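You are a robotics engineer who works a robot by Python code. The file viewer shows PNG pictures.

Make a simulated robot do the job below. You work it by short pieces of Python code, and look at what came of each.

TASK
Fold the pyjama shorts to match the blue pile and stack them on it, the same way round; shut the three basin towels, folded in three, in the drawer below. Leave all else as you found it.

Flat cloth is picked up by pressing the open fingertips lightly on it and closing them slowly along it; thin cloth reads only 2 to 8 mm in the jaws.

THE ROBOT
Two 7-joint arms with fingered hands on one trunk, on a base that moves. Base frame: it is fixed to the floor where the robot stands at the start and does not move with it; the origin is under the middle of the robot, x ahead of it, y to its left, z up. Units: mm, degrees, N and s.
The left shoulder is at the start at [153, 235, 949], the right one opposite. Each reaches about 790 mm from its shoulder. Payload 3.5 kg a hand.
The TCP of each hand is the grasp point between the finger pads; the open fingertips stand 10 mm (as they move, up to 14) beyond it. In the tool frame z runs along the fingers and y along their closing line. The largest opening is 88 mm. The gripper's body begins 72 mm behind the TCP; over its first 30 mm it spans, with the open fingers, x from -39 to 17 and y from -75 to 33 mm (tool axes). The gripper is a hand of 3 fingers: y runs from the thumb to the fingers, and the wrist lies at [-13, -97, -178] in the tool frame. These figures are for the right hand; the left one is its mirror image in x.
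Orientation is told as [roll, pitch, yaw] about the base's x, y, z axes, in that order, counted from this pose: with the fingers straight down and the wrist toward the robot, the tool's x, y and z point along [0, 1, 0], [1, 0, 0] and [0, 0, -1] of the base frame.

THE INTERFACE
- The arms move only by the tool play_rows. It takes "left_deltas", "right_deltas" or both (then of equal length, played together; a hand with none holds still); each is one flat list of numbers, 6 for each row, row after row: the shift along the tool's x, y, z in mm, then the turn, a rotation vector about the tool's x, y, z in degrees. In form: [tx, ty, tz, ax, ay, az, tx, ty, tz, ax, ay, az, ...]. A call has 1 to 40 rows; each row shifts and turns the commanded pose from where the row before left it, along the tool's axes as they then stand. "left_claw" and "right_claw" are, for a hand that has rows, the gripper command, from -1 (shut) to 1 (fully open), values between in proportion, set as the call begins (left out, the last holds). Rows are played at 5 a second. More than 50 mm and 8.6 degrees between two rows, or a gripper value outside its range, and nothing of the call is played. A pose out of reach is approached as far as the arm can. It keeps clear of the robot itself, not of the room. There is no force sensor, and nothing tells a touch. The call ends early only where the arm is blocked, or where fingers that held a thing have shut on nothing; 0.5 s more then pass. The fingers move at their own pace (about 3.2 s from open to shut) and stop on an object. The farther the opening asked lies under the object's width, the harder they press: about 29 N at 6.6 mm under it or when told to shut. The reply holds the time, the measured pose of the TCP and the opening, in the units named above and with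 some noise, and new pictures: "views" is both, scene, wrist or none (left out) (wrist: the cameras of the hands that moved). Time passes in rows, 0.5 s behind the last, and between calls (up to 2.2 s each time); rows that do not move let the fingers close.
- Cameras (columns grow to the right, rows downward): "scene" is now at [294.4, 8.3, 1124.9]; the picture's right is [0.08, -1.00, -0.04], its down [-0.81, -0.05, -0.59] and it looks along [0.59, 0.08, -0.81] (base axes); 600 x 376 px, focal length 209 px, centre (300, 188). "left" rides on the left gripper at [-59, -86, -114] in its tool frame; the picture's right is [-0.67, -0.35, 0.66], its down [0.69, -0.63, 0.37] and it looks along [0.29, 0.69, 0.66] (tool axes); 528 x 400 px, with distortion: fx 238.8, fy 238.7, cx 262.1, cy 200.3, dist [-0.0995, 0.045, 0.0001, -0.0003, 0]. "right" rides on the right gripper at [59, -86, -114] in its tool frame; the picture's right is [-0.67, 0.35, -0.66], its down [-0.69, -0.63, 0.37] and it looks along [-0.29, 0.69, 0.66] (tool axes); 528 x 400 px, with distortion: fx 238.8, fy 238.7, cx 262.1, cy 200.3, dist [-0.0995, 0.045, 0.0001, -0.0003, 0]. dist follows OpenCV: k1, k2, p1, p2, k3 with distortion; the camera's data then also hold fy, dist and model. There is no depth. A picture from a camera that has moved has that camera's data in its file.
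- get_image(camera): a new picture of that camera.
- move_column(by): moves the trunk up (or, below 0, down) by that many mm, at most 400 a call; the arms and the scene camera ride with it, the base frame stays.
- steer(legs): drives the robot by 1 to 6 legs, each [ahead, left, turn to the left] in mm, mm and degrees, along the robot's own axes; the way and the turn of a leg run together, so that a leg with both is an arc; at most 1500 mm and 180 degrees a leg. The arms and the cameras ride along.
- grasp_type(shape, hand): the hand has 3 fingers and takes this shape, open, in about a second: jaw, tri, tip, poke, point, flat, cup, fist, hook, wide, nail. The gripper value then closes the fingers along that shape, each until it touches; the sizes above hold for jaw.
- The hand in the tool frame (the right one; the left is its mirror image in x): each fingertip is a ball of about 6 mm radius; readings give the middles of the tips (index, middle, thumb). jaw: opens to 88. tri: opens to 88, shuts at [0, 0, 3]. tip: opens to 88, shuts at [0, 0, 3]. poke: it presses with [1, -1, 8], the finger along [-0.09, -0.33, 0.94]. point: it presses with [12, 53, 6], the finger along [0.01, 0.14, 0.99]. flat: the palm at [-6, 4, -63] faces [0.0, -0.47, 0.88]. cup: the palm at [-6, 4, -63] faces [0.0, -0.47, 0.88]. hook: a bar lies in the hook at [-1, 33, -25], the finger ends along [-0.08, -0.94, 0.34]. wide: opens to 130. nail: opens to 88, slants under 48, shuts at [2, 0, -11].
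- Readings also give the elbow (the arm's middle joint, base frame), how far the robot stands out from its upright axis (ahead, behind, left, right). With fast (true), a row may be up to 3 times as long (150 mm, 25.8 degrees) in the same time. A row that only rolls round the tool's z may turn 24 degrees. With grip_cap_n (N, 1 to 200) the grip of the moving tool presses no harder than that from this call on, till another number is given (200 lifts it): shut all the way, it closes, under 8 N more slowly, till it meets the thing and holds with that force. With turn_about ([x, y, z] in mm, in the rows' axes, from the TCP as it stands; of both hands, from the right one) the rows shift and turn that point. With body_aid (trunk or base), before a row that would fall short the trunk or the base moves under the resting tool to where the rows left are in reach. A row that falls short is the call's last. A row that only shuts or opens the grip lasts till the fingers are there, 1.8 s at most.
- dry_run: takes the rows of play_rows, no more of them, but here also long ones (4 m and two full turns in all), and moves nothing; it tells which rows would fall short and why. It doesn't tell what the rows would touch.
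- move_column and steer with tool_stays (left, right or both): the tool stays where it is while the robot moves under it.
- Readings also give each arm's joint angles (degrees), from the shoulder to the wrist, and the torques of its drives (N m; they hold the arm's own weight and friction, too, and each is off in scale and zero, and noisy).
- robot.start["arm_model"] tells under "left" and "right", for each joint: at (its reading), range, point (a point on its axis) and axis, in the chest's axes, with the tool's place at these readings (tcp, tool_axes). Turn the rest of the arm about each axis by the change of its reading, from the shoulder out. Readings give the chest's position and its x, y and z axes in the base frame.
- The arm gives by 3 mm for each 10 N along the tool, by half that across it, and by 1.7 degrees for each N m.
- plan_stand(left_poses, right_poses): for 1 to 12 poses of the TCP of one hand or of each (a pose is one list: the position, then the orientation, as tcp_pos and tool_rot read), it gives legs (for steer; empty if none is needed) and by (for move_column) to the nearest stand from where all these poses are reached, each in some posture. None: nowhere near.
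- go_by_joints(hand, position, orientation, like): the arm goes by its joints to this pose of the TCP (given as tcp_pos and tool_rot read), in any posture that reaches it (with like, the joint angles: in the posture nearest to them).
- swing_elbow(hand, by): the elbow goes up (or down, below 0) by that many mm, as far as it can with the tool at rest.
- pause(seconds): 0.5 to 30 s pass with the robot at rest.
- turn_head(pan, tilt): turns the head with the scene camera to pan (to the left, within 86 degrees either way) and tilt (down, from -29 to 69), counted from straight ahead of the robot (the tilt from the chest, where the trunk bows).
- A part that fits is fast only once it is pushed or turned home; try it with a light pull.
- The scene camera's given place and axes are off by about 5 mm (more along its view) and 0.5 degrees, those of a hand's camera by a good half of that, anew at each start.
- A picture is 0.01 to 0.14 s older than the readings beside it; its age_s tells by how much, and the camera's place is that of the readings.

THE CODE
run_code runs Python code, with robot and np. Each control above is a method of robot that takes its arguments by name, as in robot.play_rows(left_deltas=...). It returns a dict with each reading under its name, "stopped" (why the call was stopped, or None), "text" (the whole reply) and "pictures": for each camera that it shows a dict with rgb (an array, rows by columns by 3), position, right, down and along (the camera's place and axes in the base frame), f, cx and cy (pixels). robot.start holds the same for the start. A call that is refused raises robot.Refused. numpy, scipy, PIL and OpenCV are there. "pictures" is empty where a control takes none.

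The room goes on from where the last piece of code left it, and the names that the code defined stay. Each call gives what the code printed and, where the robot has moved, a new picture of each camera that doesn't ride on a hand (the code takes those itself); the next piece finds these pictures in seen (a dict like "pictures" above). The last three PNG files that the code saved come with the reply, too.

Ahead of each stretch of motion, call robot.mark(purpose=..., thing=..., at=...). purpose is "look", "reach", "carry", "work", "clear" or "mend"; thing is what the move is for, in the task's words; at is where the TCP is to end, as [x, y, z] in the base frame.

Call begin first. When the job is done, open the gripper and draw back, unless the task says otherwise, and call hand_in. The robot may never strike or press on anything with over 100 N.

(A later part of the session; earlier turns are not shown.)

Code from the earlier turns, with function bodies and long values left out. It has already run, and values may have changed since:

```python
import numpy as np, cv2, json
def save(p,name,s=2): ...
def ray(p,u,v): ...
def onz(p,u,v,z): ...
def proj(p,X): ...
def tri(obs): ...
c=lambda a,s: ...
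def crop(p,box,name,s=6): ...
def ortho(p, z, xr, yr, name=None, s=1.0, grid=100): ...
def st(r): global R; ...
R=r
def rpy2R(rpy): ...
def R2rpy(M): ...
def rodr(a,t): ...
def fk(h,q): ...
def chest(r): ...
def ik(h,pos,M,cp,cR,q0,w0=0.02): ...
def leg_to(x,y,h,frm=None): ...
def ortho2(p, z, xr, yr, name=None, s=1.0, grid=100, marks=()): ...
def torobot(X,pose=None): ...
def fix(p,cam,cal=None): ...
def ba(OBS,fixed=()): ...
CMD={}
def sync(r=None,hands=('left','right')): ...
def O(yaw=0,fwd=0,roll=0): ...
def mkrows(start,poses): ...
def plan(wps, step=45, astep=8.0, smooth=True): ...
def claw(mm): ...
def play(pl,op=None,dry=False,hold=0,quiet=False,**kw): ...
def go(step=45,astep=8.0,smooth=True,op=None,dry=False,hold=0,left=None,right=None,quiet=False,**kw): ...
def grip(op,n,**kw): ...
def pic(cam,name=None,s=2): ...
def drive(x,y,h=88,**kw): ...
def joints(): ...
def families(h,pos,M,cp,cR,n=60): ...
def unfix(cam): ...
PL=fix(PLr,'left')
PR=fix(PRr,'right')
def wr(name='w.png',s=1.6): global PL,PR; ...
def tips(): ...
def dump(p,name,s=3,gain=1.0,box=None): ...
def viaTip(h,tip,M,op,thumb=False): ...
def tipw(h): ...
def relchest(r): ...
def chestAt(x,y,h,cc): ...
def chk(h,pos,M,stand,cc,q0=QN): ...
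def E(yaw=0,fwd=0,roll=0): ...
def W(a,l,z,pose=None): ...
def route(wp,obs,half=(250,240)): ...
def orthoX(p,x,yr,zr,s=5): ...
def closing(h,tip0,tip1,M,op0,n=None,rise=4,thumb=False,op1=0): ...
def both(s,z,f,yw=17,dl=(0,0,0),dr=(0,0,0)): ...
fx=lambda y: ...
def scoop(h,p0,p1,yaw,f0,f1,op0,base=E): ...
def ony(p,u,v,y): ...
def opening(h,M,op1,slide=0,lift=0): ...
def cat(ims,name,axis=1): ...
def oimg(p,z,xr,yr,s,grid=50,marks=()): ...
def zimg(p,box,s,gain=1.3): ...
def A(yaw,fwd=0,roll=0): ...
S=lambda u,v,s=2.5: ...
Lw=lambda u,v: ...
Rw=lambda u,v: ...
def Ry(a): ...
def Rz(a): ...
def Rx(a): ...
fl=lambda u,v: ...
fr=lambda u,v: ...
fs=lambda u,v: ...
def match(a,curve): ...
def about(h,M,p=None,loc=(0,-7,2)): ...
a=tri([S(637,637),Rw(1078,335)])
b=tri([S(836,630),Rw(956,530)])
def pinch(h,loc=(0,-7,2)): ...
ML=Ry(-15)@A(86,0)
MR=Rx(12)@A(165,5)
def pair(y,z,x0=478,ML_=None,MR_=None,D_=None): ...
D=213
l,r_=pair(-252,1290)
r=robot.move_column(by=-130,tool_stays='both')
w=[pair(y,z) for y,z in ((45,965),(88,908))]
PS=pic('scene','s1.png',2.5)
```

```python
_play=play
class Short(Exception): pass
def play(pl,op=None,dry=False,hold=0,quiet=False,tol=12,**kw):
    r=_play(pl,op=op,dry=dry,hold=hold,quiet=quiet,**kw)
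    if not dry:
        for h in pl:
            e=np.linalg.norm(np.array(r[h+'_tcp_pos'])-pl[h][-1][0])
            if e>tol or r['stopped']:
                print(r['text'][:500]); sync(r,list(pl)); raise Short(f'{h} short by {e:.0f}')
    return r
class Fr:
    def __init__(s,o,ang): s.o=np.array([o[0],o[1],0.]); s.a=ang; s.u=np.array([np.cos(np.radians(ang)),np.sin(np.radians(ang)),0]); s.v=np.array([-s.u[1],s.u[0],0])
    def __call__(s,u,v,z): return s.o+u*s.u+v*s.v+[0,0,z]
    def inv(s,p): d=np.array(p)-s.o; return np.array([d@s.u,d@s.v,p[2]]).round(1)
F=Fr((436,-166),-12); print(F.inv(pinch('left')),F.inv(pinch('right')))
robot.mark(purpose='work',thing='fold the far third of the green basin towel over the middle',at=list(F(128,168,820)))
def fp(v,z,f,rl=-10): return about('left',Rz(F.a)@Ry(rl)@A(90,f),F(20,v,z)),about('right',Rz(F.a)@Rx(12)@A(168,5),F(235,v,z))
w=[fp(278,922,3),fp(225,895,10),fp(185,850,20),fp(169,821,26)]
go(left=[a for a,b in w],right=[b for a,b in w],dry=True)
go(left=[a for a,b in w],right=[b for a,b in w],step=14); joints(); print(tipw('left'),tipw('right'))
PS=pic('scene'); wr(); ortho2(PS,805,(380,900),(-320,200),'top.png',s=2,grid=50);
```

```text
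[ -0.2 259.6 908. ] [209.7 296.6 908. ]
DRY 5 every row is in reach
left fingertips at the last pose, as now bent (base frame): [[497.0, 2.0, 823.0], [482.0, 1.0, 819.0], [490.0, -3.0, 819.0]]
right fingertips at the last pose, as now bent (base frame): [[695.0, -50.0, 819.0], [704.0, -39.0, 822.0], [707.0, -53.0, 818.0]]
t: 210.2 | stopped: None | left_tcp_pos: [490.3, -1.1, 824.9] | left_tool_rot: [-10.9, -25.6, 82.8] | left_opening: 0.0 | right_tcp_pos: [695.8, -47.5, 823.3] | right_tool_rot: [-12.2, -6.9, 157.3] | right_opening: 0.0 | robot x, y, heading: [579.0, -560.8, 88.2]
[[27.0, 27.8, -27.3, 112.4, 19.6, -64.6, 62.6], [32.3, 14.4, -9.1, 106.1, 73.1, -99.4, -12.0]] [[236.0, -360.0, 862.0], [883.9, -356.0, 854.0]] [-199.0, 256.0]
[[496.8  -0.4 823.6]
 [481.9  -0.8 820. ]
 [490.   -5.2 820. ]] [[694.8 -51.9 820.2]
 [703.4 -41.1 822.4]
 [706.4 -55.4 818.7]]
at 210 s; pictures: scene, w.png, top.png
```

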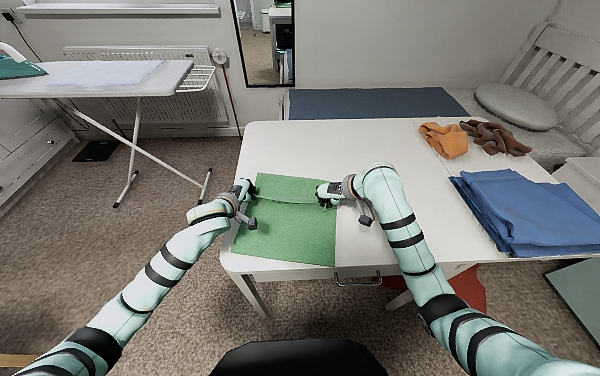

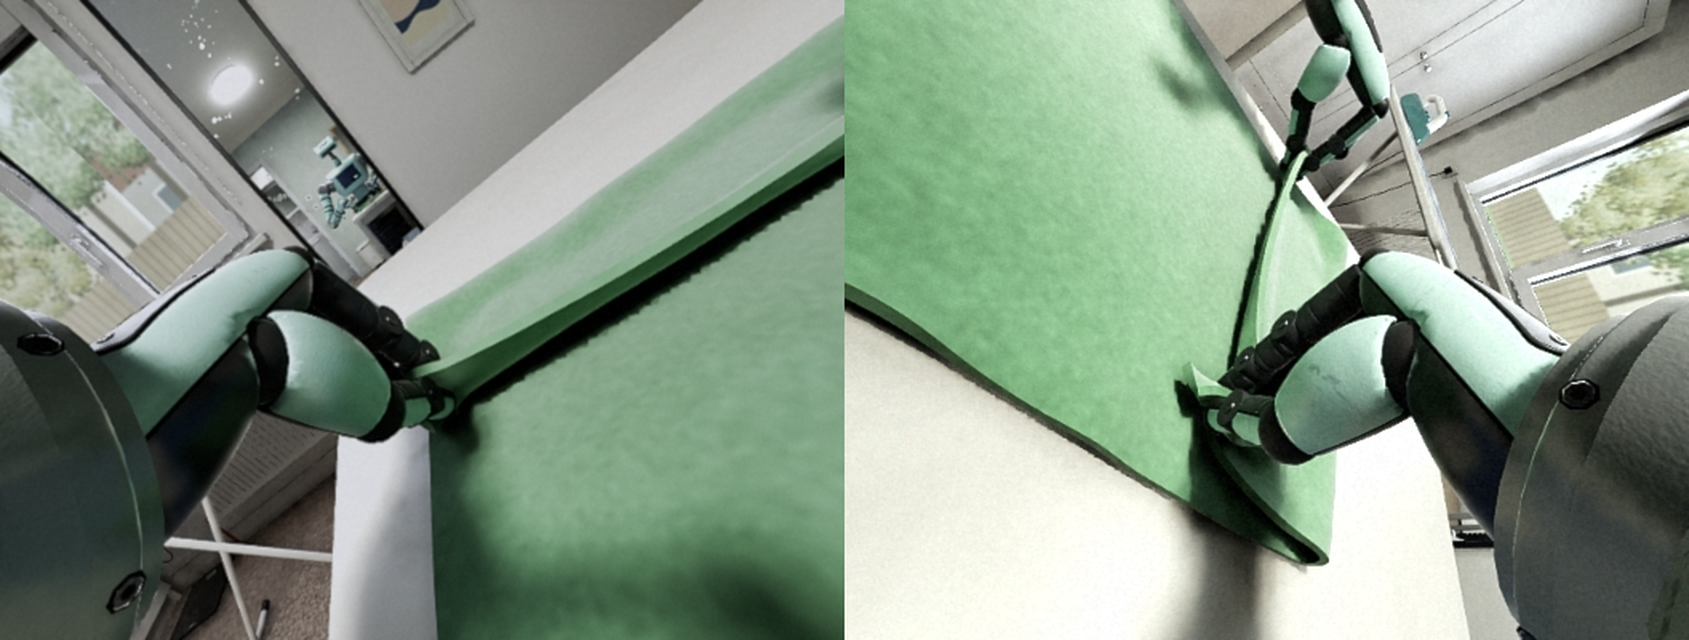

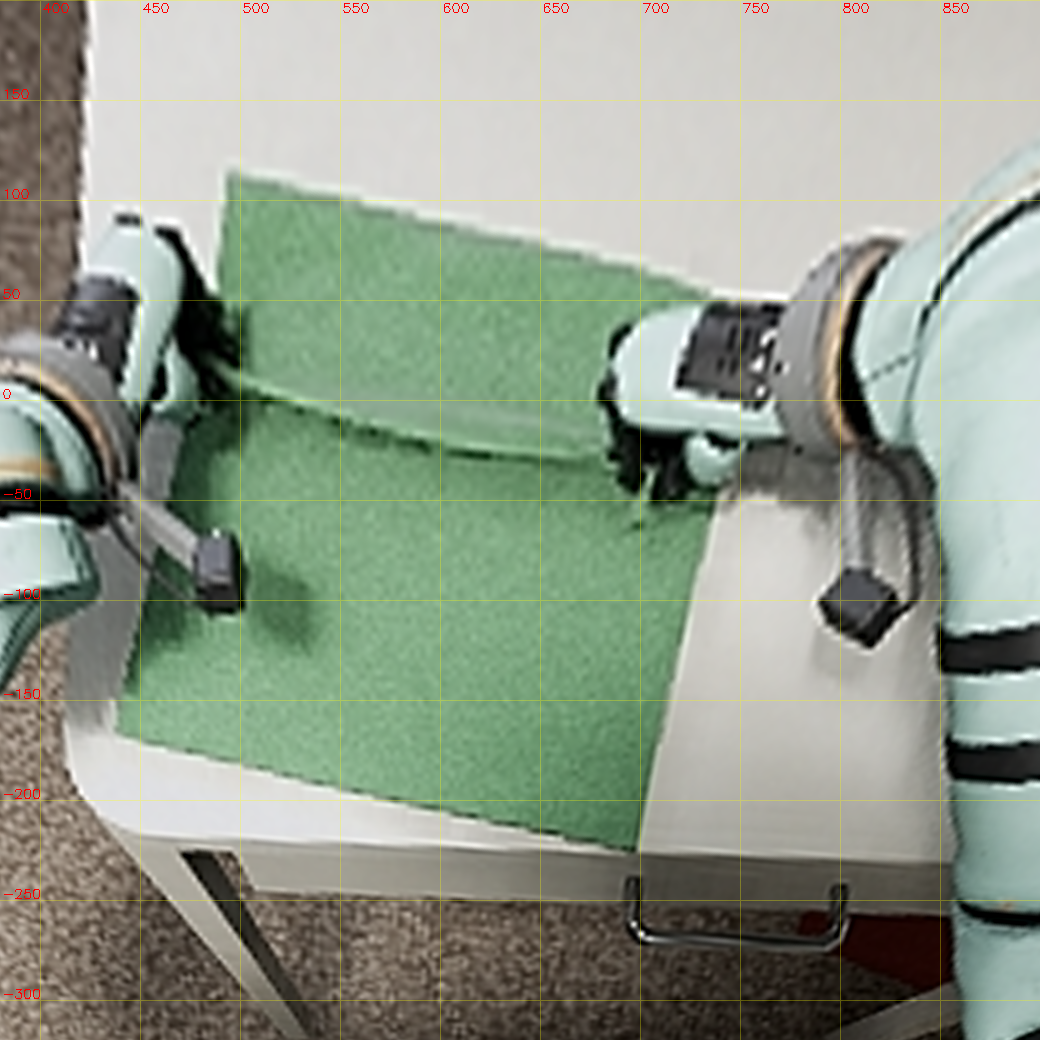

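```python
robot.mark(purpose='clear',thing='far third of the green basin towel',at=list(F(128,120,870)))
L0=CMD['left'][0]; R0_=CMD['right'][0]
go(left=[(L0-8*F.v+[0,0,5],None)],right=[(R0_-6*F.v+[0,0,1],None)],step=1.6,op={'left':36,'right':36},hold=1)
go(left=[(L0-28*F.v+[0,0,14],None),(L0-50*F.v+[0,0,55],O(-12,25))],right=[(R0_-12*F.v+[0,0,25],None),(R0_-40*F.v+[15,0,65],O(30,15))],step=18)
joints(); PS=pic('scene'); wr(); ortho2(PS,806,(380,900),(-320,200),'top.png',s=2,grid=50);
```

```text
t: 212.7 | stopped: None | left_tcp_pos: [487.9, -6.8, 829.1] | left_tool_rot: [-10.9, -25.6, 82.8] | left_opening: 37.2 | right_tcp_pos: [695.2, -51.6, 823.5] | right_tool_rot: [-12.0, -7.2, 157.3] | right_opening: 35.1 | robot x, y, heading: [579.1, -560.8, 88.2]
t: 214.5 | stopped: None | left_tcp_pos: [479.2, -48.1, 879.4] | left_tool_rot: [0.2, -25.0, 75.9] | left_opening: 37.2 | right_tcp_pos: [703.4, -84.7, 887.9] | right_tool_rot: [-0.2, -14.8, 117.7] | right_opening: 36.3 | robot x, y, heading: [579.0, -560.8, 88.2]
[[26.9, 29.3, -26.4, 128.3, 27.3, -86.9, 61.7], [26.6, 14.1, -11.9, 128.6, 54.0, -104.9, 37.0]] [[228.0, -360.0, 865.0], [885.0, -385.0, 841.0]] [-199.0, 256.0]
at 215 s; pictures: scene, w.png, top.png
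```

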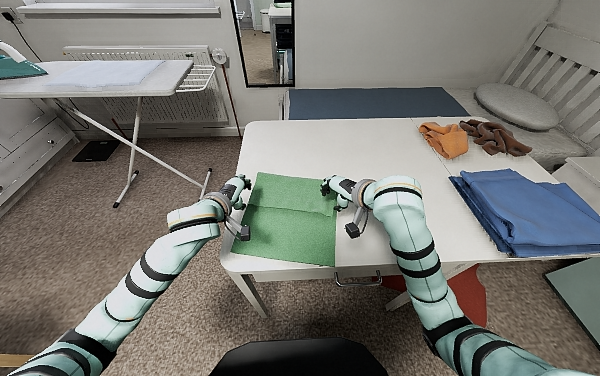

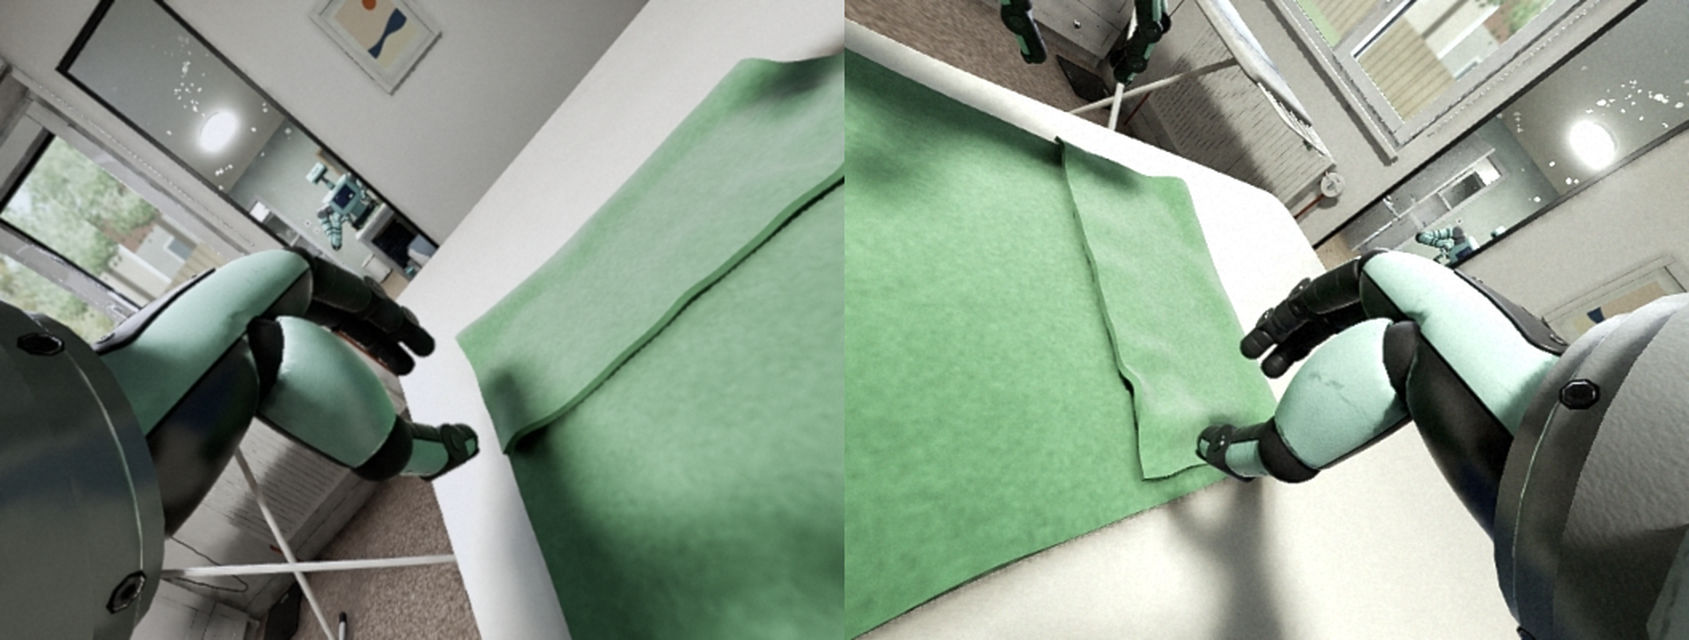

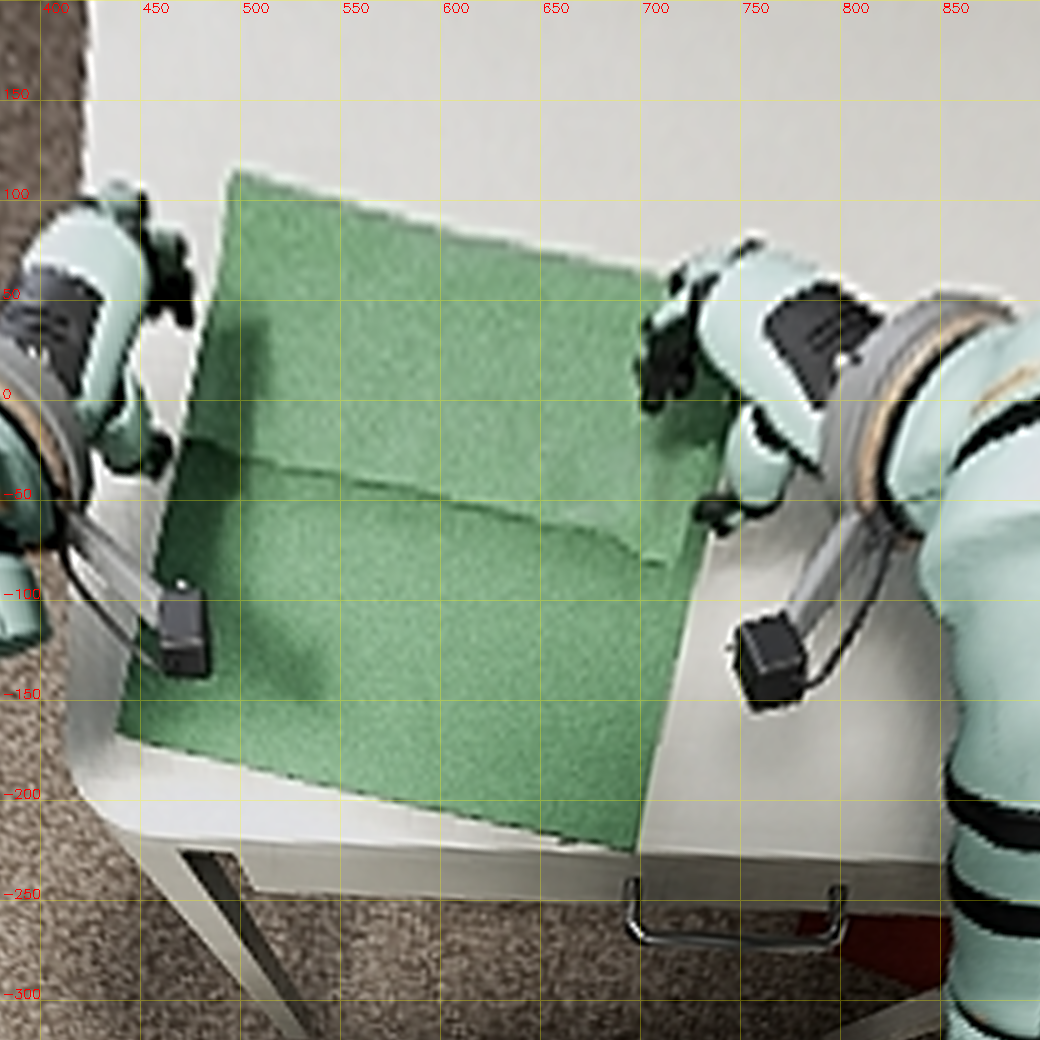

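```python
robot.mark(purpose='reach',thing='near corners of the green basin towel',at=[585,-250,780])
drive(585,-745,88)
for h in ('left','right'): r=robot.swing_elbow(hand=h,by=130)
st(r); joints()
ML=O(-10,38); MR=O(4,38)
tl=F(26,15,0); tr=F(243,15,0); print(tl,tr)
wl=[viaTip('left',tl+[0,0,850],ML,88),viaTip('left',tl+[0,0,808],ML,88)]; wr_=[viaTip('right',tr+[0,0,850],MR,88),viaTip('right',tr+[0,0,808],MR,88)]
F2=Fr((455,-233),-2)
go(left=wl+[viaTip('left',F2(26,15,808),ML,88)],right=wr_+[viaTip('right',F2(243,15,808),MR,88)],dry=True)
```

```text
t: 216.7 | stopped: None | left_tcp_pos: [485.5, -233.8, 878.9] | left_tool_rot: [0.2, -25.0, 75.8] | left_opening: 37.2 | right_tcp_pos: [708.8, -271.6, 888.0] | right_tool_rot: [-0.3, -14.9, 117.8] | right_opening: 36.3 | robot x, y, heading: [592.0, -748.3, 87.8]
t: 219.1 | stopped: None | left_tcp_pos: [485.7, -233.8, 879.0] | left_tool_rot: [0.2, -25.0, 75.8] | left_opening: 37.2 | right_tcp_pos: [709.2, -271.3, 888.1] | right_tool_rot: [-0.4, -15.0, 117.7] | right_opening: 36.3 | robot x, y, heading: [592.0, -748.2, 87.8]
[[51.2, 56.2, -57.6, 129.6, 28.7, -84.1, 99.5], [45.2, 52.8, -42.1, 130.0, 51.9, -78.5, 67.7]] [[156.0, -465.0, 998.0], [1038.0, -512.0, 975.0]] [-199.0, 256.0]
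[ 464.55 -156.73    0.  ] [ 676.81 -201.85    0.  ]
DRY 9 every row is in reach
left fingertips at the last pose, as now bent (base frame): [[484.0, -241.0, 792.0], [471.0, -238.0, 792.0], [471.0, -278.0, 763.0]]
right fingertips at the last pose, as now bent (base frame): [[692.0, -247.0, 792.0], [706.0, -247.0, 792.0], [699.0, -285.0, 763.0]]
at 219 s; pictures: scene
```

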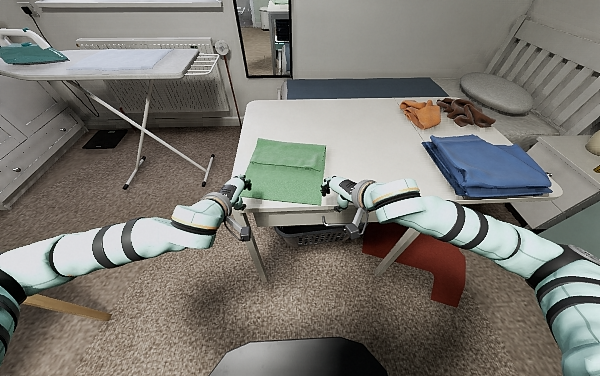

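```python
ML=O(-8,31); MR=O(4,38); tl=F(26,25,0); tr=F(243,25,0)
wl=[viaTip('left',tl+[0,-8,870],ML,88),viaTip('left',tl+[0,0,835],ML,88),viaTip('left',tl+[0,0,807],ML,88)]; wr_=[viaTip('right',tr+[0,-8,880],O(15,28),88),viaTip('right',tr+[0,0,835],MR,88),viaTip('right',tr+[0,0,807],MR,88)]
go(left=wl,right=wr_,step=[10,10,6],astep=4,op={'left':88,'right':88},hold=1); print(tipw('left'),tipw('right'))
robot.mark(purpose='work',thing='slide the near edge of the green basin towel over the table edge',at=[590,-255,778])
F2=Fr((455,-234),-2); ML=O(-2,42); MR=O(3,42)
go(left=[viaTip('left',F2(26,25,807),ML,88)],right=[viaTip('right',F2(243,25,807),MR,88)],step=7); print(tipw('left'),tipw('right'))
PS=pic('scene'); wr(); ortho2(PS,804,(380,900),(-320,200),'top.png',s=2,grid=50);
```

```text
t: 223.0 | stopped: None | left_tcp_pos: [460.5, -192.2, 785.0] | left_tool_rot: [0.0, -31.3, 80.2] | left_opening: 83.4 | right_tcp_pos: [677.9, -234.0, 779.2] | right_tool_rot: [-0.2, -38.1, 92.0] | right_opening: 87.8 | robot x, y, heading: [592.0, -748.2, 87.8]
[[ 472.8 -150.2  809.6]
 [ 459.5 -145.9  808. ]
 [ 453.9 -233.4  758.6]] [[ 671.5 -193.7  808.5]
 [ 685.9 -191.4  808.7]
 [ 678.9 -272.9  747.6]]
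t: 225.5 | stopped: None | left_tcp_pos: [480.8, -249.9, 777.4] | left_tool_rot: [0.1, -42.2, 85.9] | left_opening: 87.6 | right_tcp_pos: [697.2, -256.7, 776.7] | right_tool_rot: [-0.2, -42.1, 91.0] | right_opening: 86.7 | robot x, y, heading: [592.0, -748.2, 87.8]
[[ 488.8 -212.8  809. ]
 [ 474.4 -209.8  807.8]
 [ 478.3 -287.2  742.7]] [[ 692.2 -219.4  808.6]
 [ 706.4 -217.8  808.1]
 [ 697.4 -293.3  742.4]]
at 226 s; pictures: scene, w.png, top.png
```

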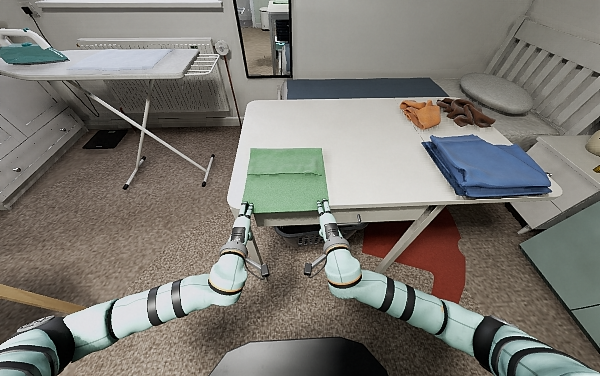

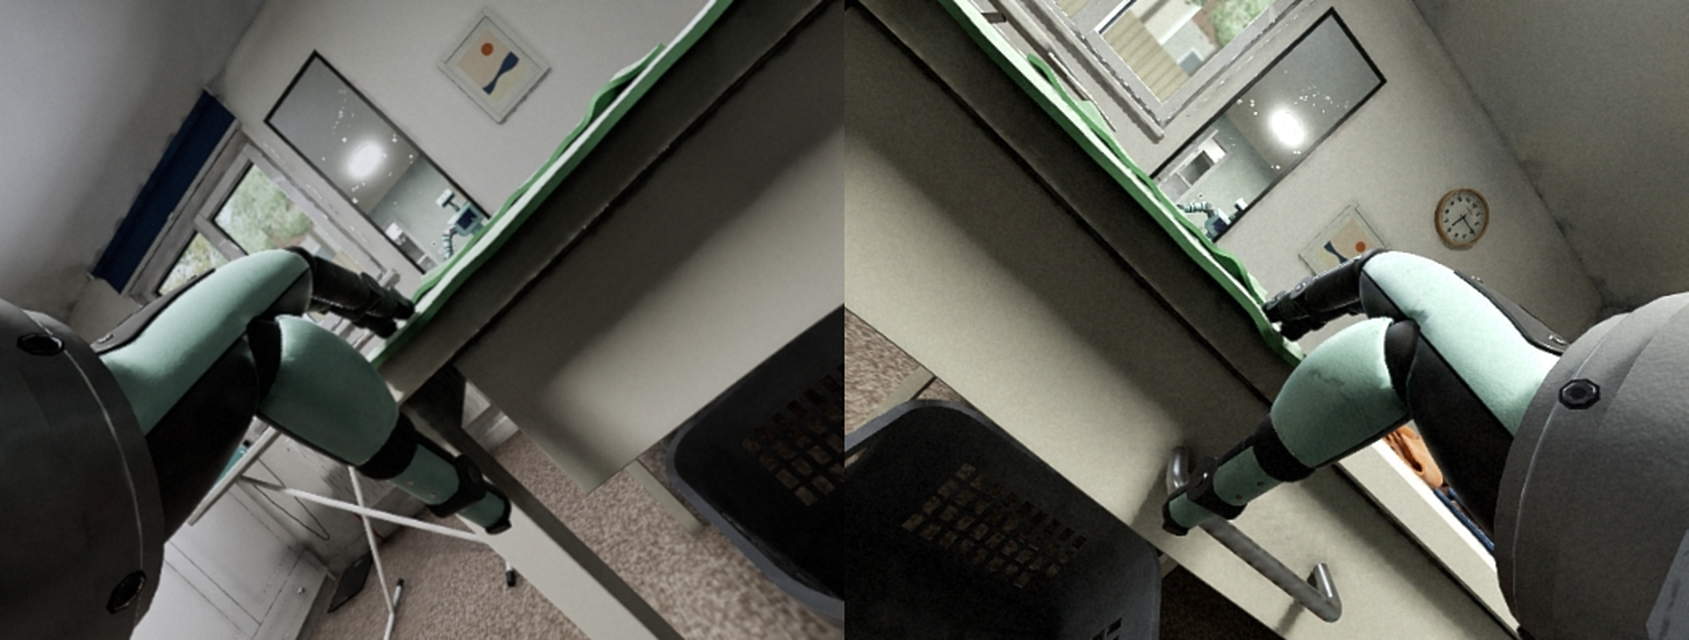

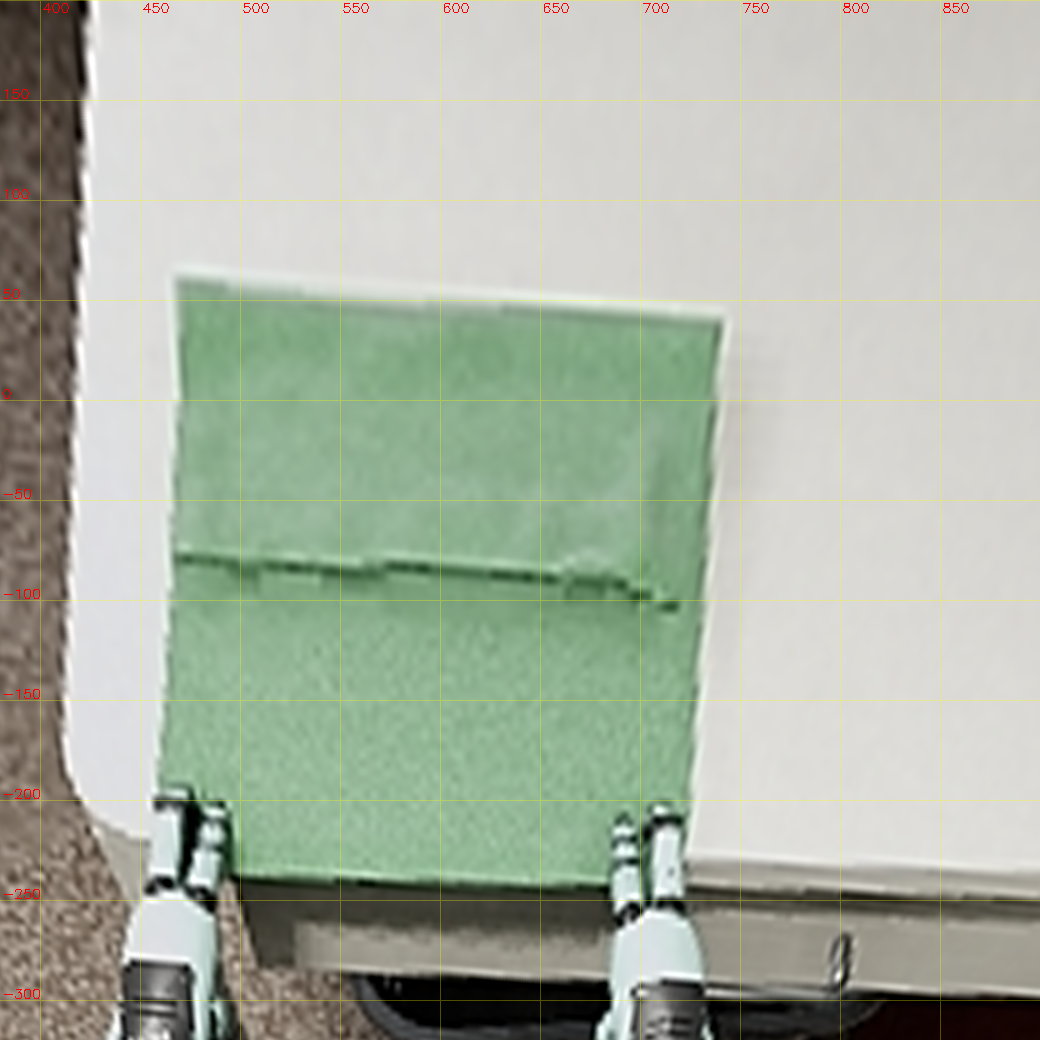

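```python
DR=dict(L=PL,R=PR,S=PS)
robot.mark(purpose='reach',thing='near corners of the green basin towel',at=[590,-220,818])
def sandwich(tl1,tr1,ML,MR):
    tl=CMD['left'][0]+ML@[2,50,3]+[0,0,5]; tr=CMD['right'][0]+MR@[-2,50,3]+[0,0,5]
    play({'left':[viaTip('left',tl,ML,88)],'right':[viaTip('right',tr,MR,88)]},quiet=True)
    play({'left':closing('left',tl,tl1,ML,88),'right':closing('right',tr,tr1,MR,88)},op={'left':0,'right':0},hold=1); tips()
sandwich([481,-208,823],[698,-216,823],ML,MR); print(tipw('left'),tipw('right')); wr('w0.png')
robot.mark(purpose='work',thing='fold the near third of the green basin towel over the middle',at=[595,25,828])
def fp2(v,z,f): return about('left',O(-2,f),F2(26,v,z)),about('right',O(3,f),F2(243,v,z))
w=[fp2(30,850,36),fp2(60,885,28),fp2(85,900,24)]
go(left=[a for a,b in w],right=[b for a,b in w],step=16); wr(); joints()
```

```text
t: 230.3 | stopped: None | left_tcp_pos: [481.8, -214.9, 821.5] | left_tool_rot: [0.1, -41.9, 85.9] | left_opening: 20.4 | right_tcp_pos: [696.9, -222.9, 821.0] | right_tool_rot: [-0.1, -41.9, 90.9] | right_opening: 19.7 | robot x, y, heading: [592.0, -748.2, 87.8]
tips [[-6.0, 46.1, 3.3], [9.3, 0.1, 4.9], [-1.6, -10.4, 2.3]] [[4.8, 47.1, 2.6], [-9.6, -0.1, 3.4], [0.0, -10.5, 2.4]]
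[[ 490.4 -178.9  849.8]
 [ 472.8 -210.9  817.9]
 [ 482.9 -221.2  812.8]] [[ 691.5 -186.2  850.5]
 [ 706.5 -220.6  818.4]
 [ 697.  -229.1  812.2]]
t: 232.7 | stopped: None | left_tcp_pos: [483.9, -144.5, 905.6] | left_tool_rot: [0.1, -23.7, 86.1] | left_opening: 0.8 | right_tcp_pos: [701.4, -152.1, 904.3] | right_tool_rot: [0.1, -24.0, 90.7] | right_opening: 7.8 | robot x, y, heading: [592.0, -748.2, 87.8]
[[54.8, 43.9, -45.8, 112.0, 36.2, -90.1, 91.6], [47.4, 26.5, -33.3, 108.8, 28.2, -93.6, 76.7]] [[209.0, -434.0, 977.0], [924.0, -477.0, 913.0]] [-199.0, 256.0]
at 233 s; pictures: scene, w0.png, w.png
```

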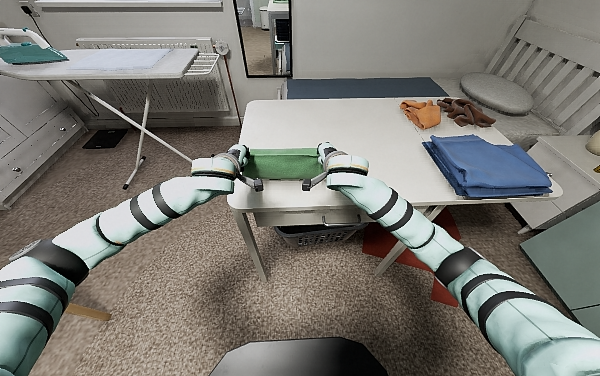

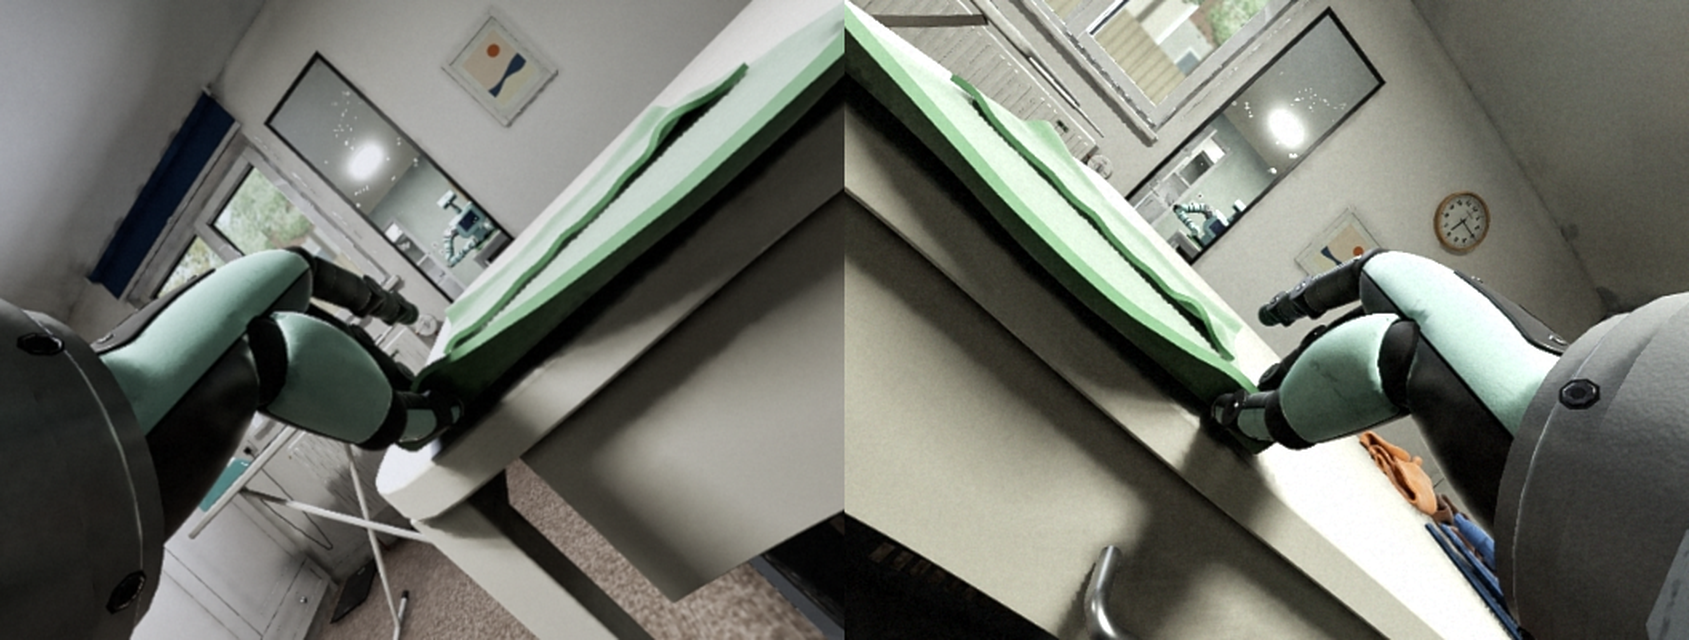

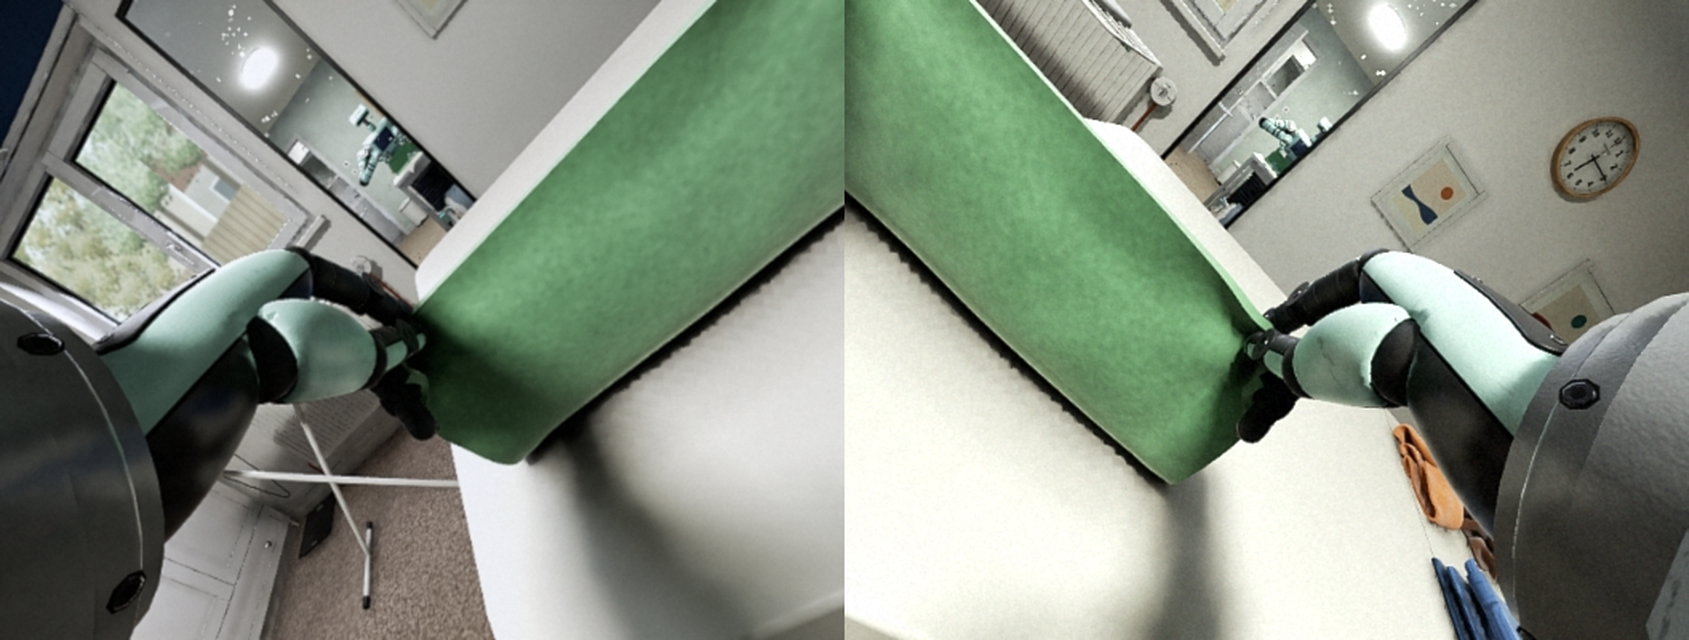

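```python
tips(); print(tipw('left'),tipw('right')); print(F2.inv(tipw('left')[2]),F2.inv(tipw('right')[2]))
PS=pic('scene'); cat([zimg(PL,(180,130,340,310),5,1.6),zimg(PR,(188,130,348,310),5,1.6)],'crop.png'); dump(PS,'s1.png',8,1.0,(200,120,370,210))
```

```text
tips [[-5.1, 29.5, 3.8], [8.1, -13.0, -3.3], [-5.8, 21.3, -7.6]] [[4.4, 29.3, 6.1], [-8.2, -12.8, -3.7], [4.3, 19.4, -5.4]]
[[ 490.9 -116.4  914. ]
 [ 474.9 -157.2  903.4]
 [ 490.8 -128.5  921.1]] [[ 696.6 -122.9  910.7]
 [ 709.8 -165.2  902.5]
 [ 696.9 -136.6  917.1]]
[ 32.1 106.7 921.1] [238.4 105.8 917.1]
at 233 s; pictures: crop.png, s1.png
```

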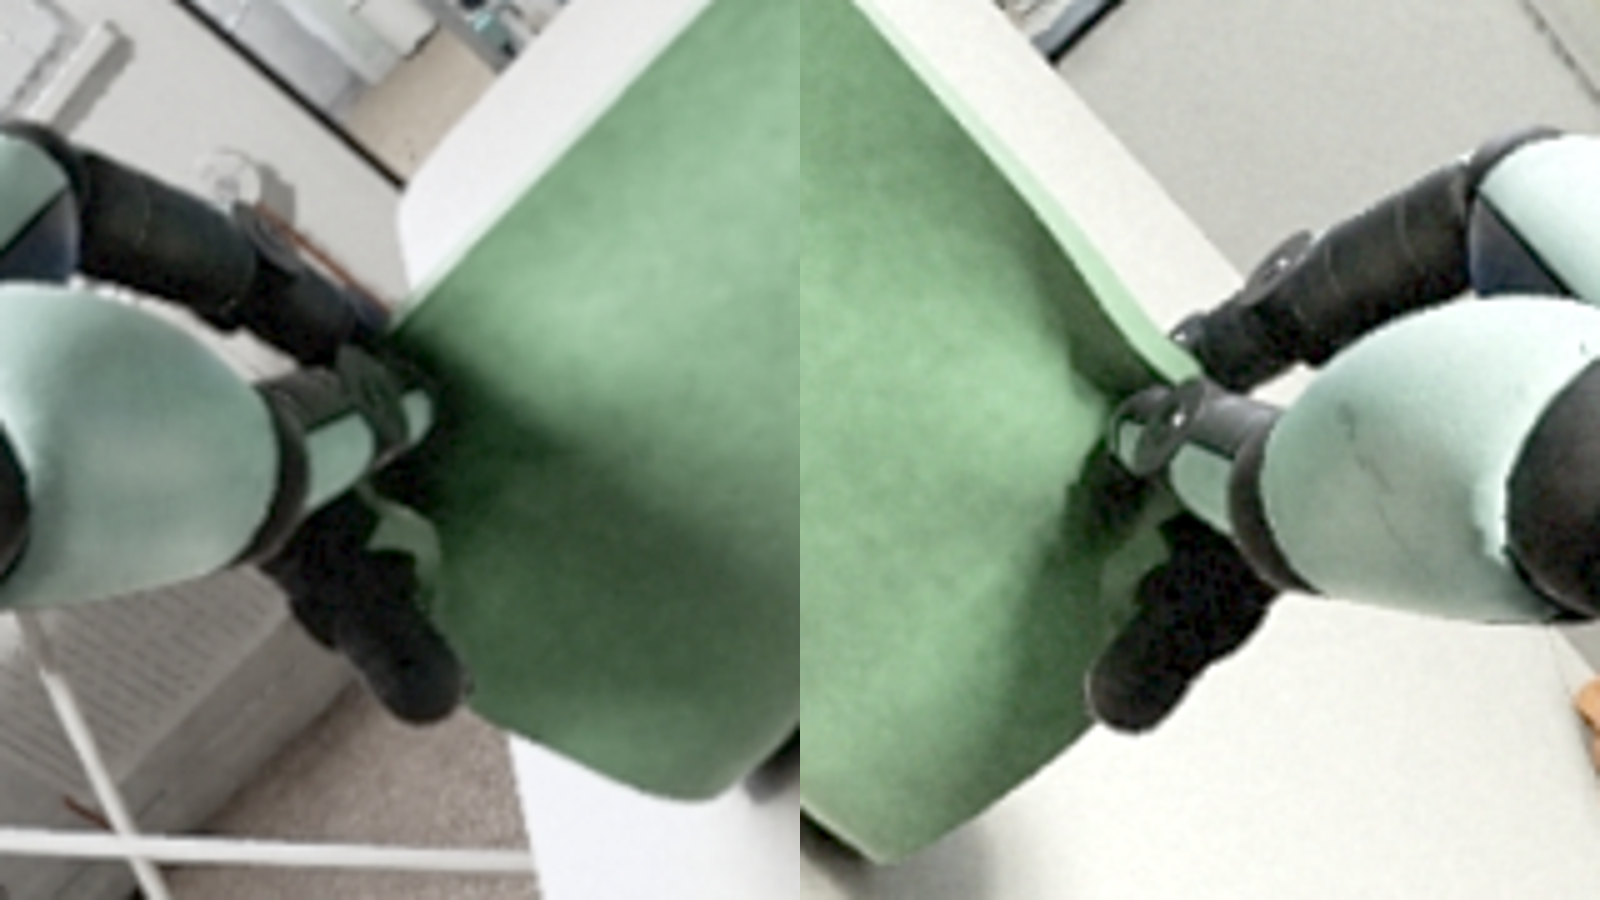

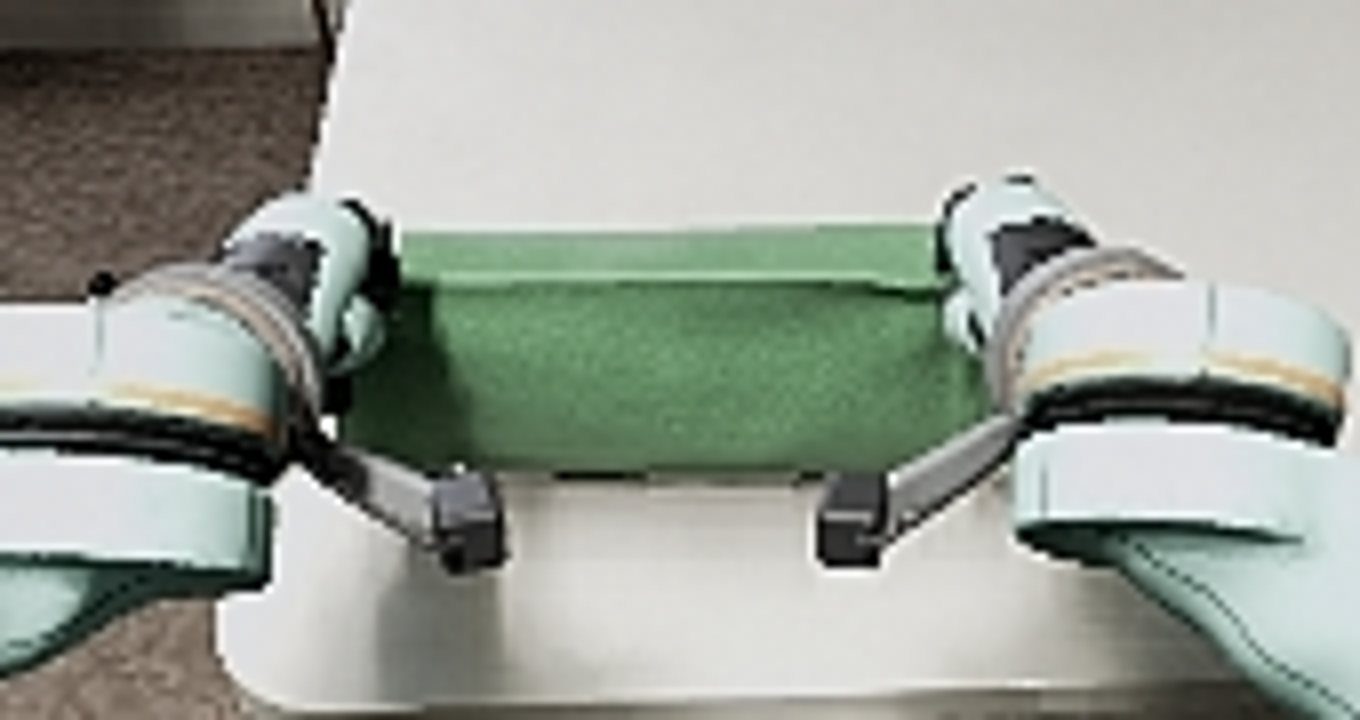

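```python
def ploc(h):
    t=np.array(R[h+'_fingertips']); k=0 if np.linalg.norm(t[0]-t[2])<np.linalg.norm(t[1]-t[2]) else 1
    return (t[k]+t[2])/2
def fp3(F_,v,z,f,u0=31,u1=239): return about('left',O(-2,f),F_(u0,v,z),ploc('left')),about('right',O(3,f),F_(u1,v,z),ploc('right'))
l,r_=fp3(F2,120,897,18); go(left=[l],right=[r_],step=14)
x,y,h=R['robot x, y, heading']; drive(x+3,y+90,88); tips()
w=[fp3(F2,240,860,6),fp3(F2,257,830,-4)]
go(left=[a for a,b in w],right=[b for a,b in w],dry=True)
```

```text
t: 233.5 | stopped: None | left_tcp_pos: [482.8, -138.3, 888.1] | left_tool_rot: [0.1, -17.8, 85.8] | left_opening: 0.6 | right_tcp_pos: [703.2, -146.1, 889.2] | right_tool_rot: [0.2, -17.7, 90.8] | right_opening: 7.8 | robot x, y, heading: [592.0, -748.2, 87.8]
t: 235.3 | stopped: None | left_tcp_pos: [483.5, -50.0, 888.8] | left_tool_rot: [0.2, -17.9, 86.1] | left_opening: 0.6 | right_tcp_pos: [703.9, -56.7, 889.9] | right_tool_rot: [0.2, -17.9, 91.1] | right_opening: 7.8 | robot x, y, heading: [591.7, -653.3, 88.4]
tips [[-5.1, 29.5, 3.8], [8.1, -13.0, -3.3], [-5.8, 21.3, -7.6]] [[4.4, 29.3, 6.1], [-8.2, -12.8, -3.7], [4.3, 19.4, -5.4]]
DRY 3 every row is in reach
left fingertips at the last pose, as now bent (base frame): [[495.0, 25.0, 824.0], [479.0, -15.0, 834.0], [496.0, 18.0, 835.0]]
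right fingertips at the last pose, as now bent (base frame): [[704.0, 19.0, 824.0], [716.0, -22.0, 837.0], [703.0, 10.0, 836.0]]
at 235 s; pictures: scene
```

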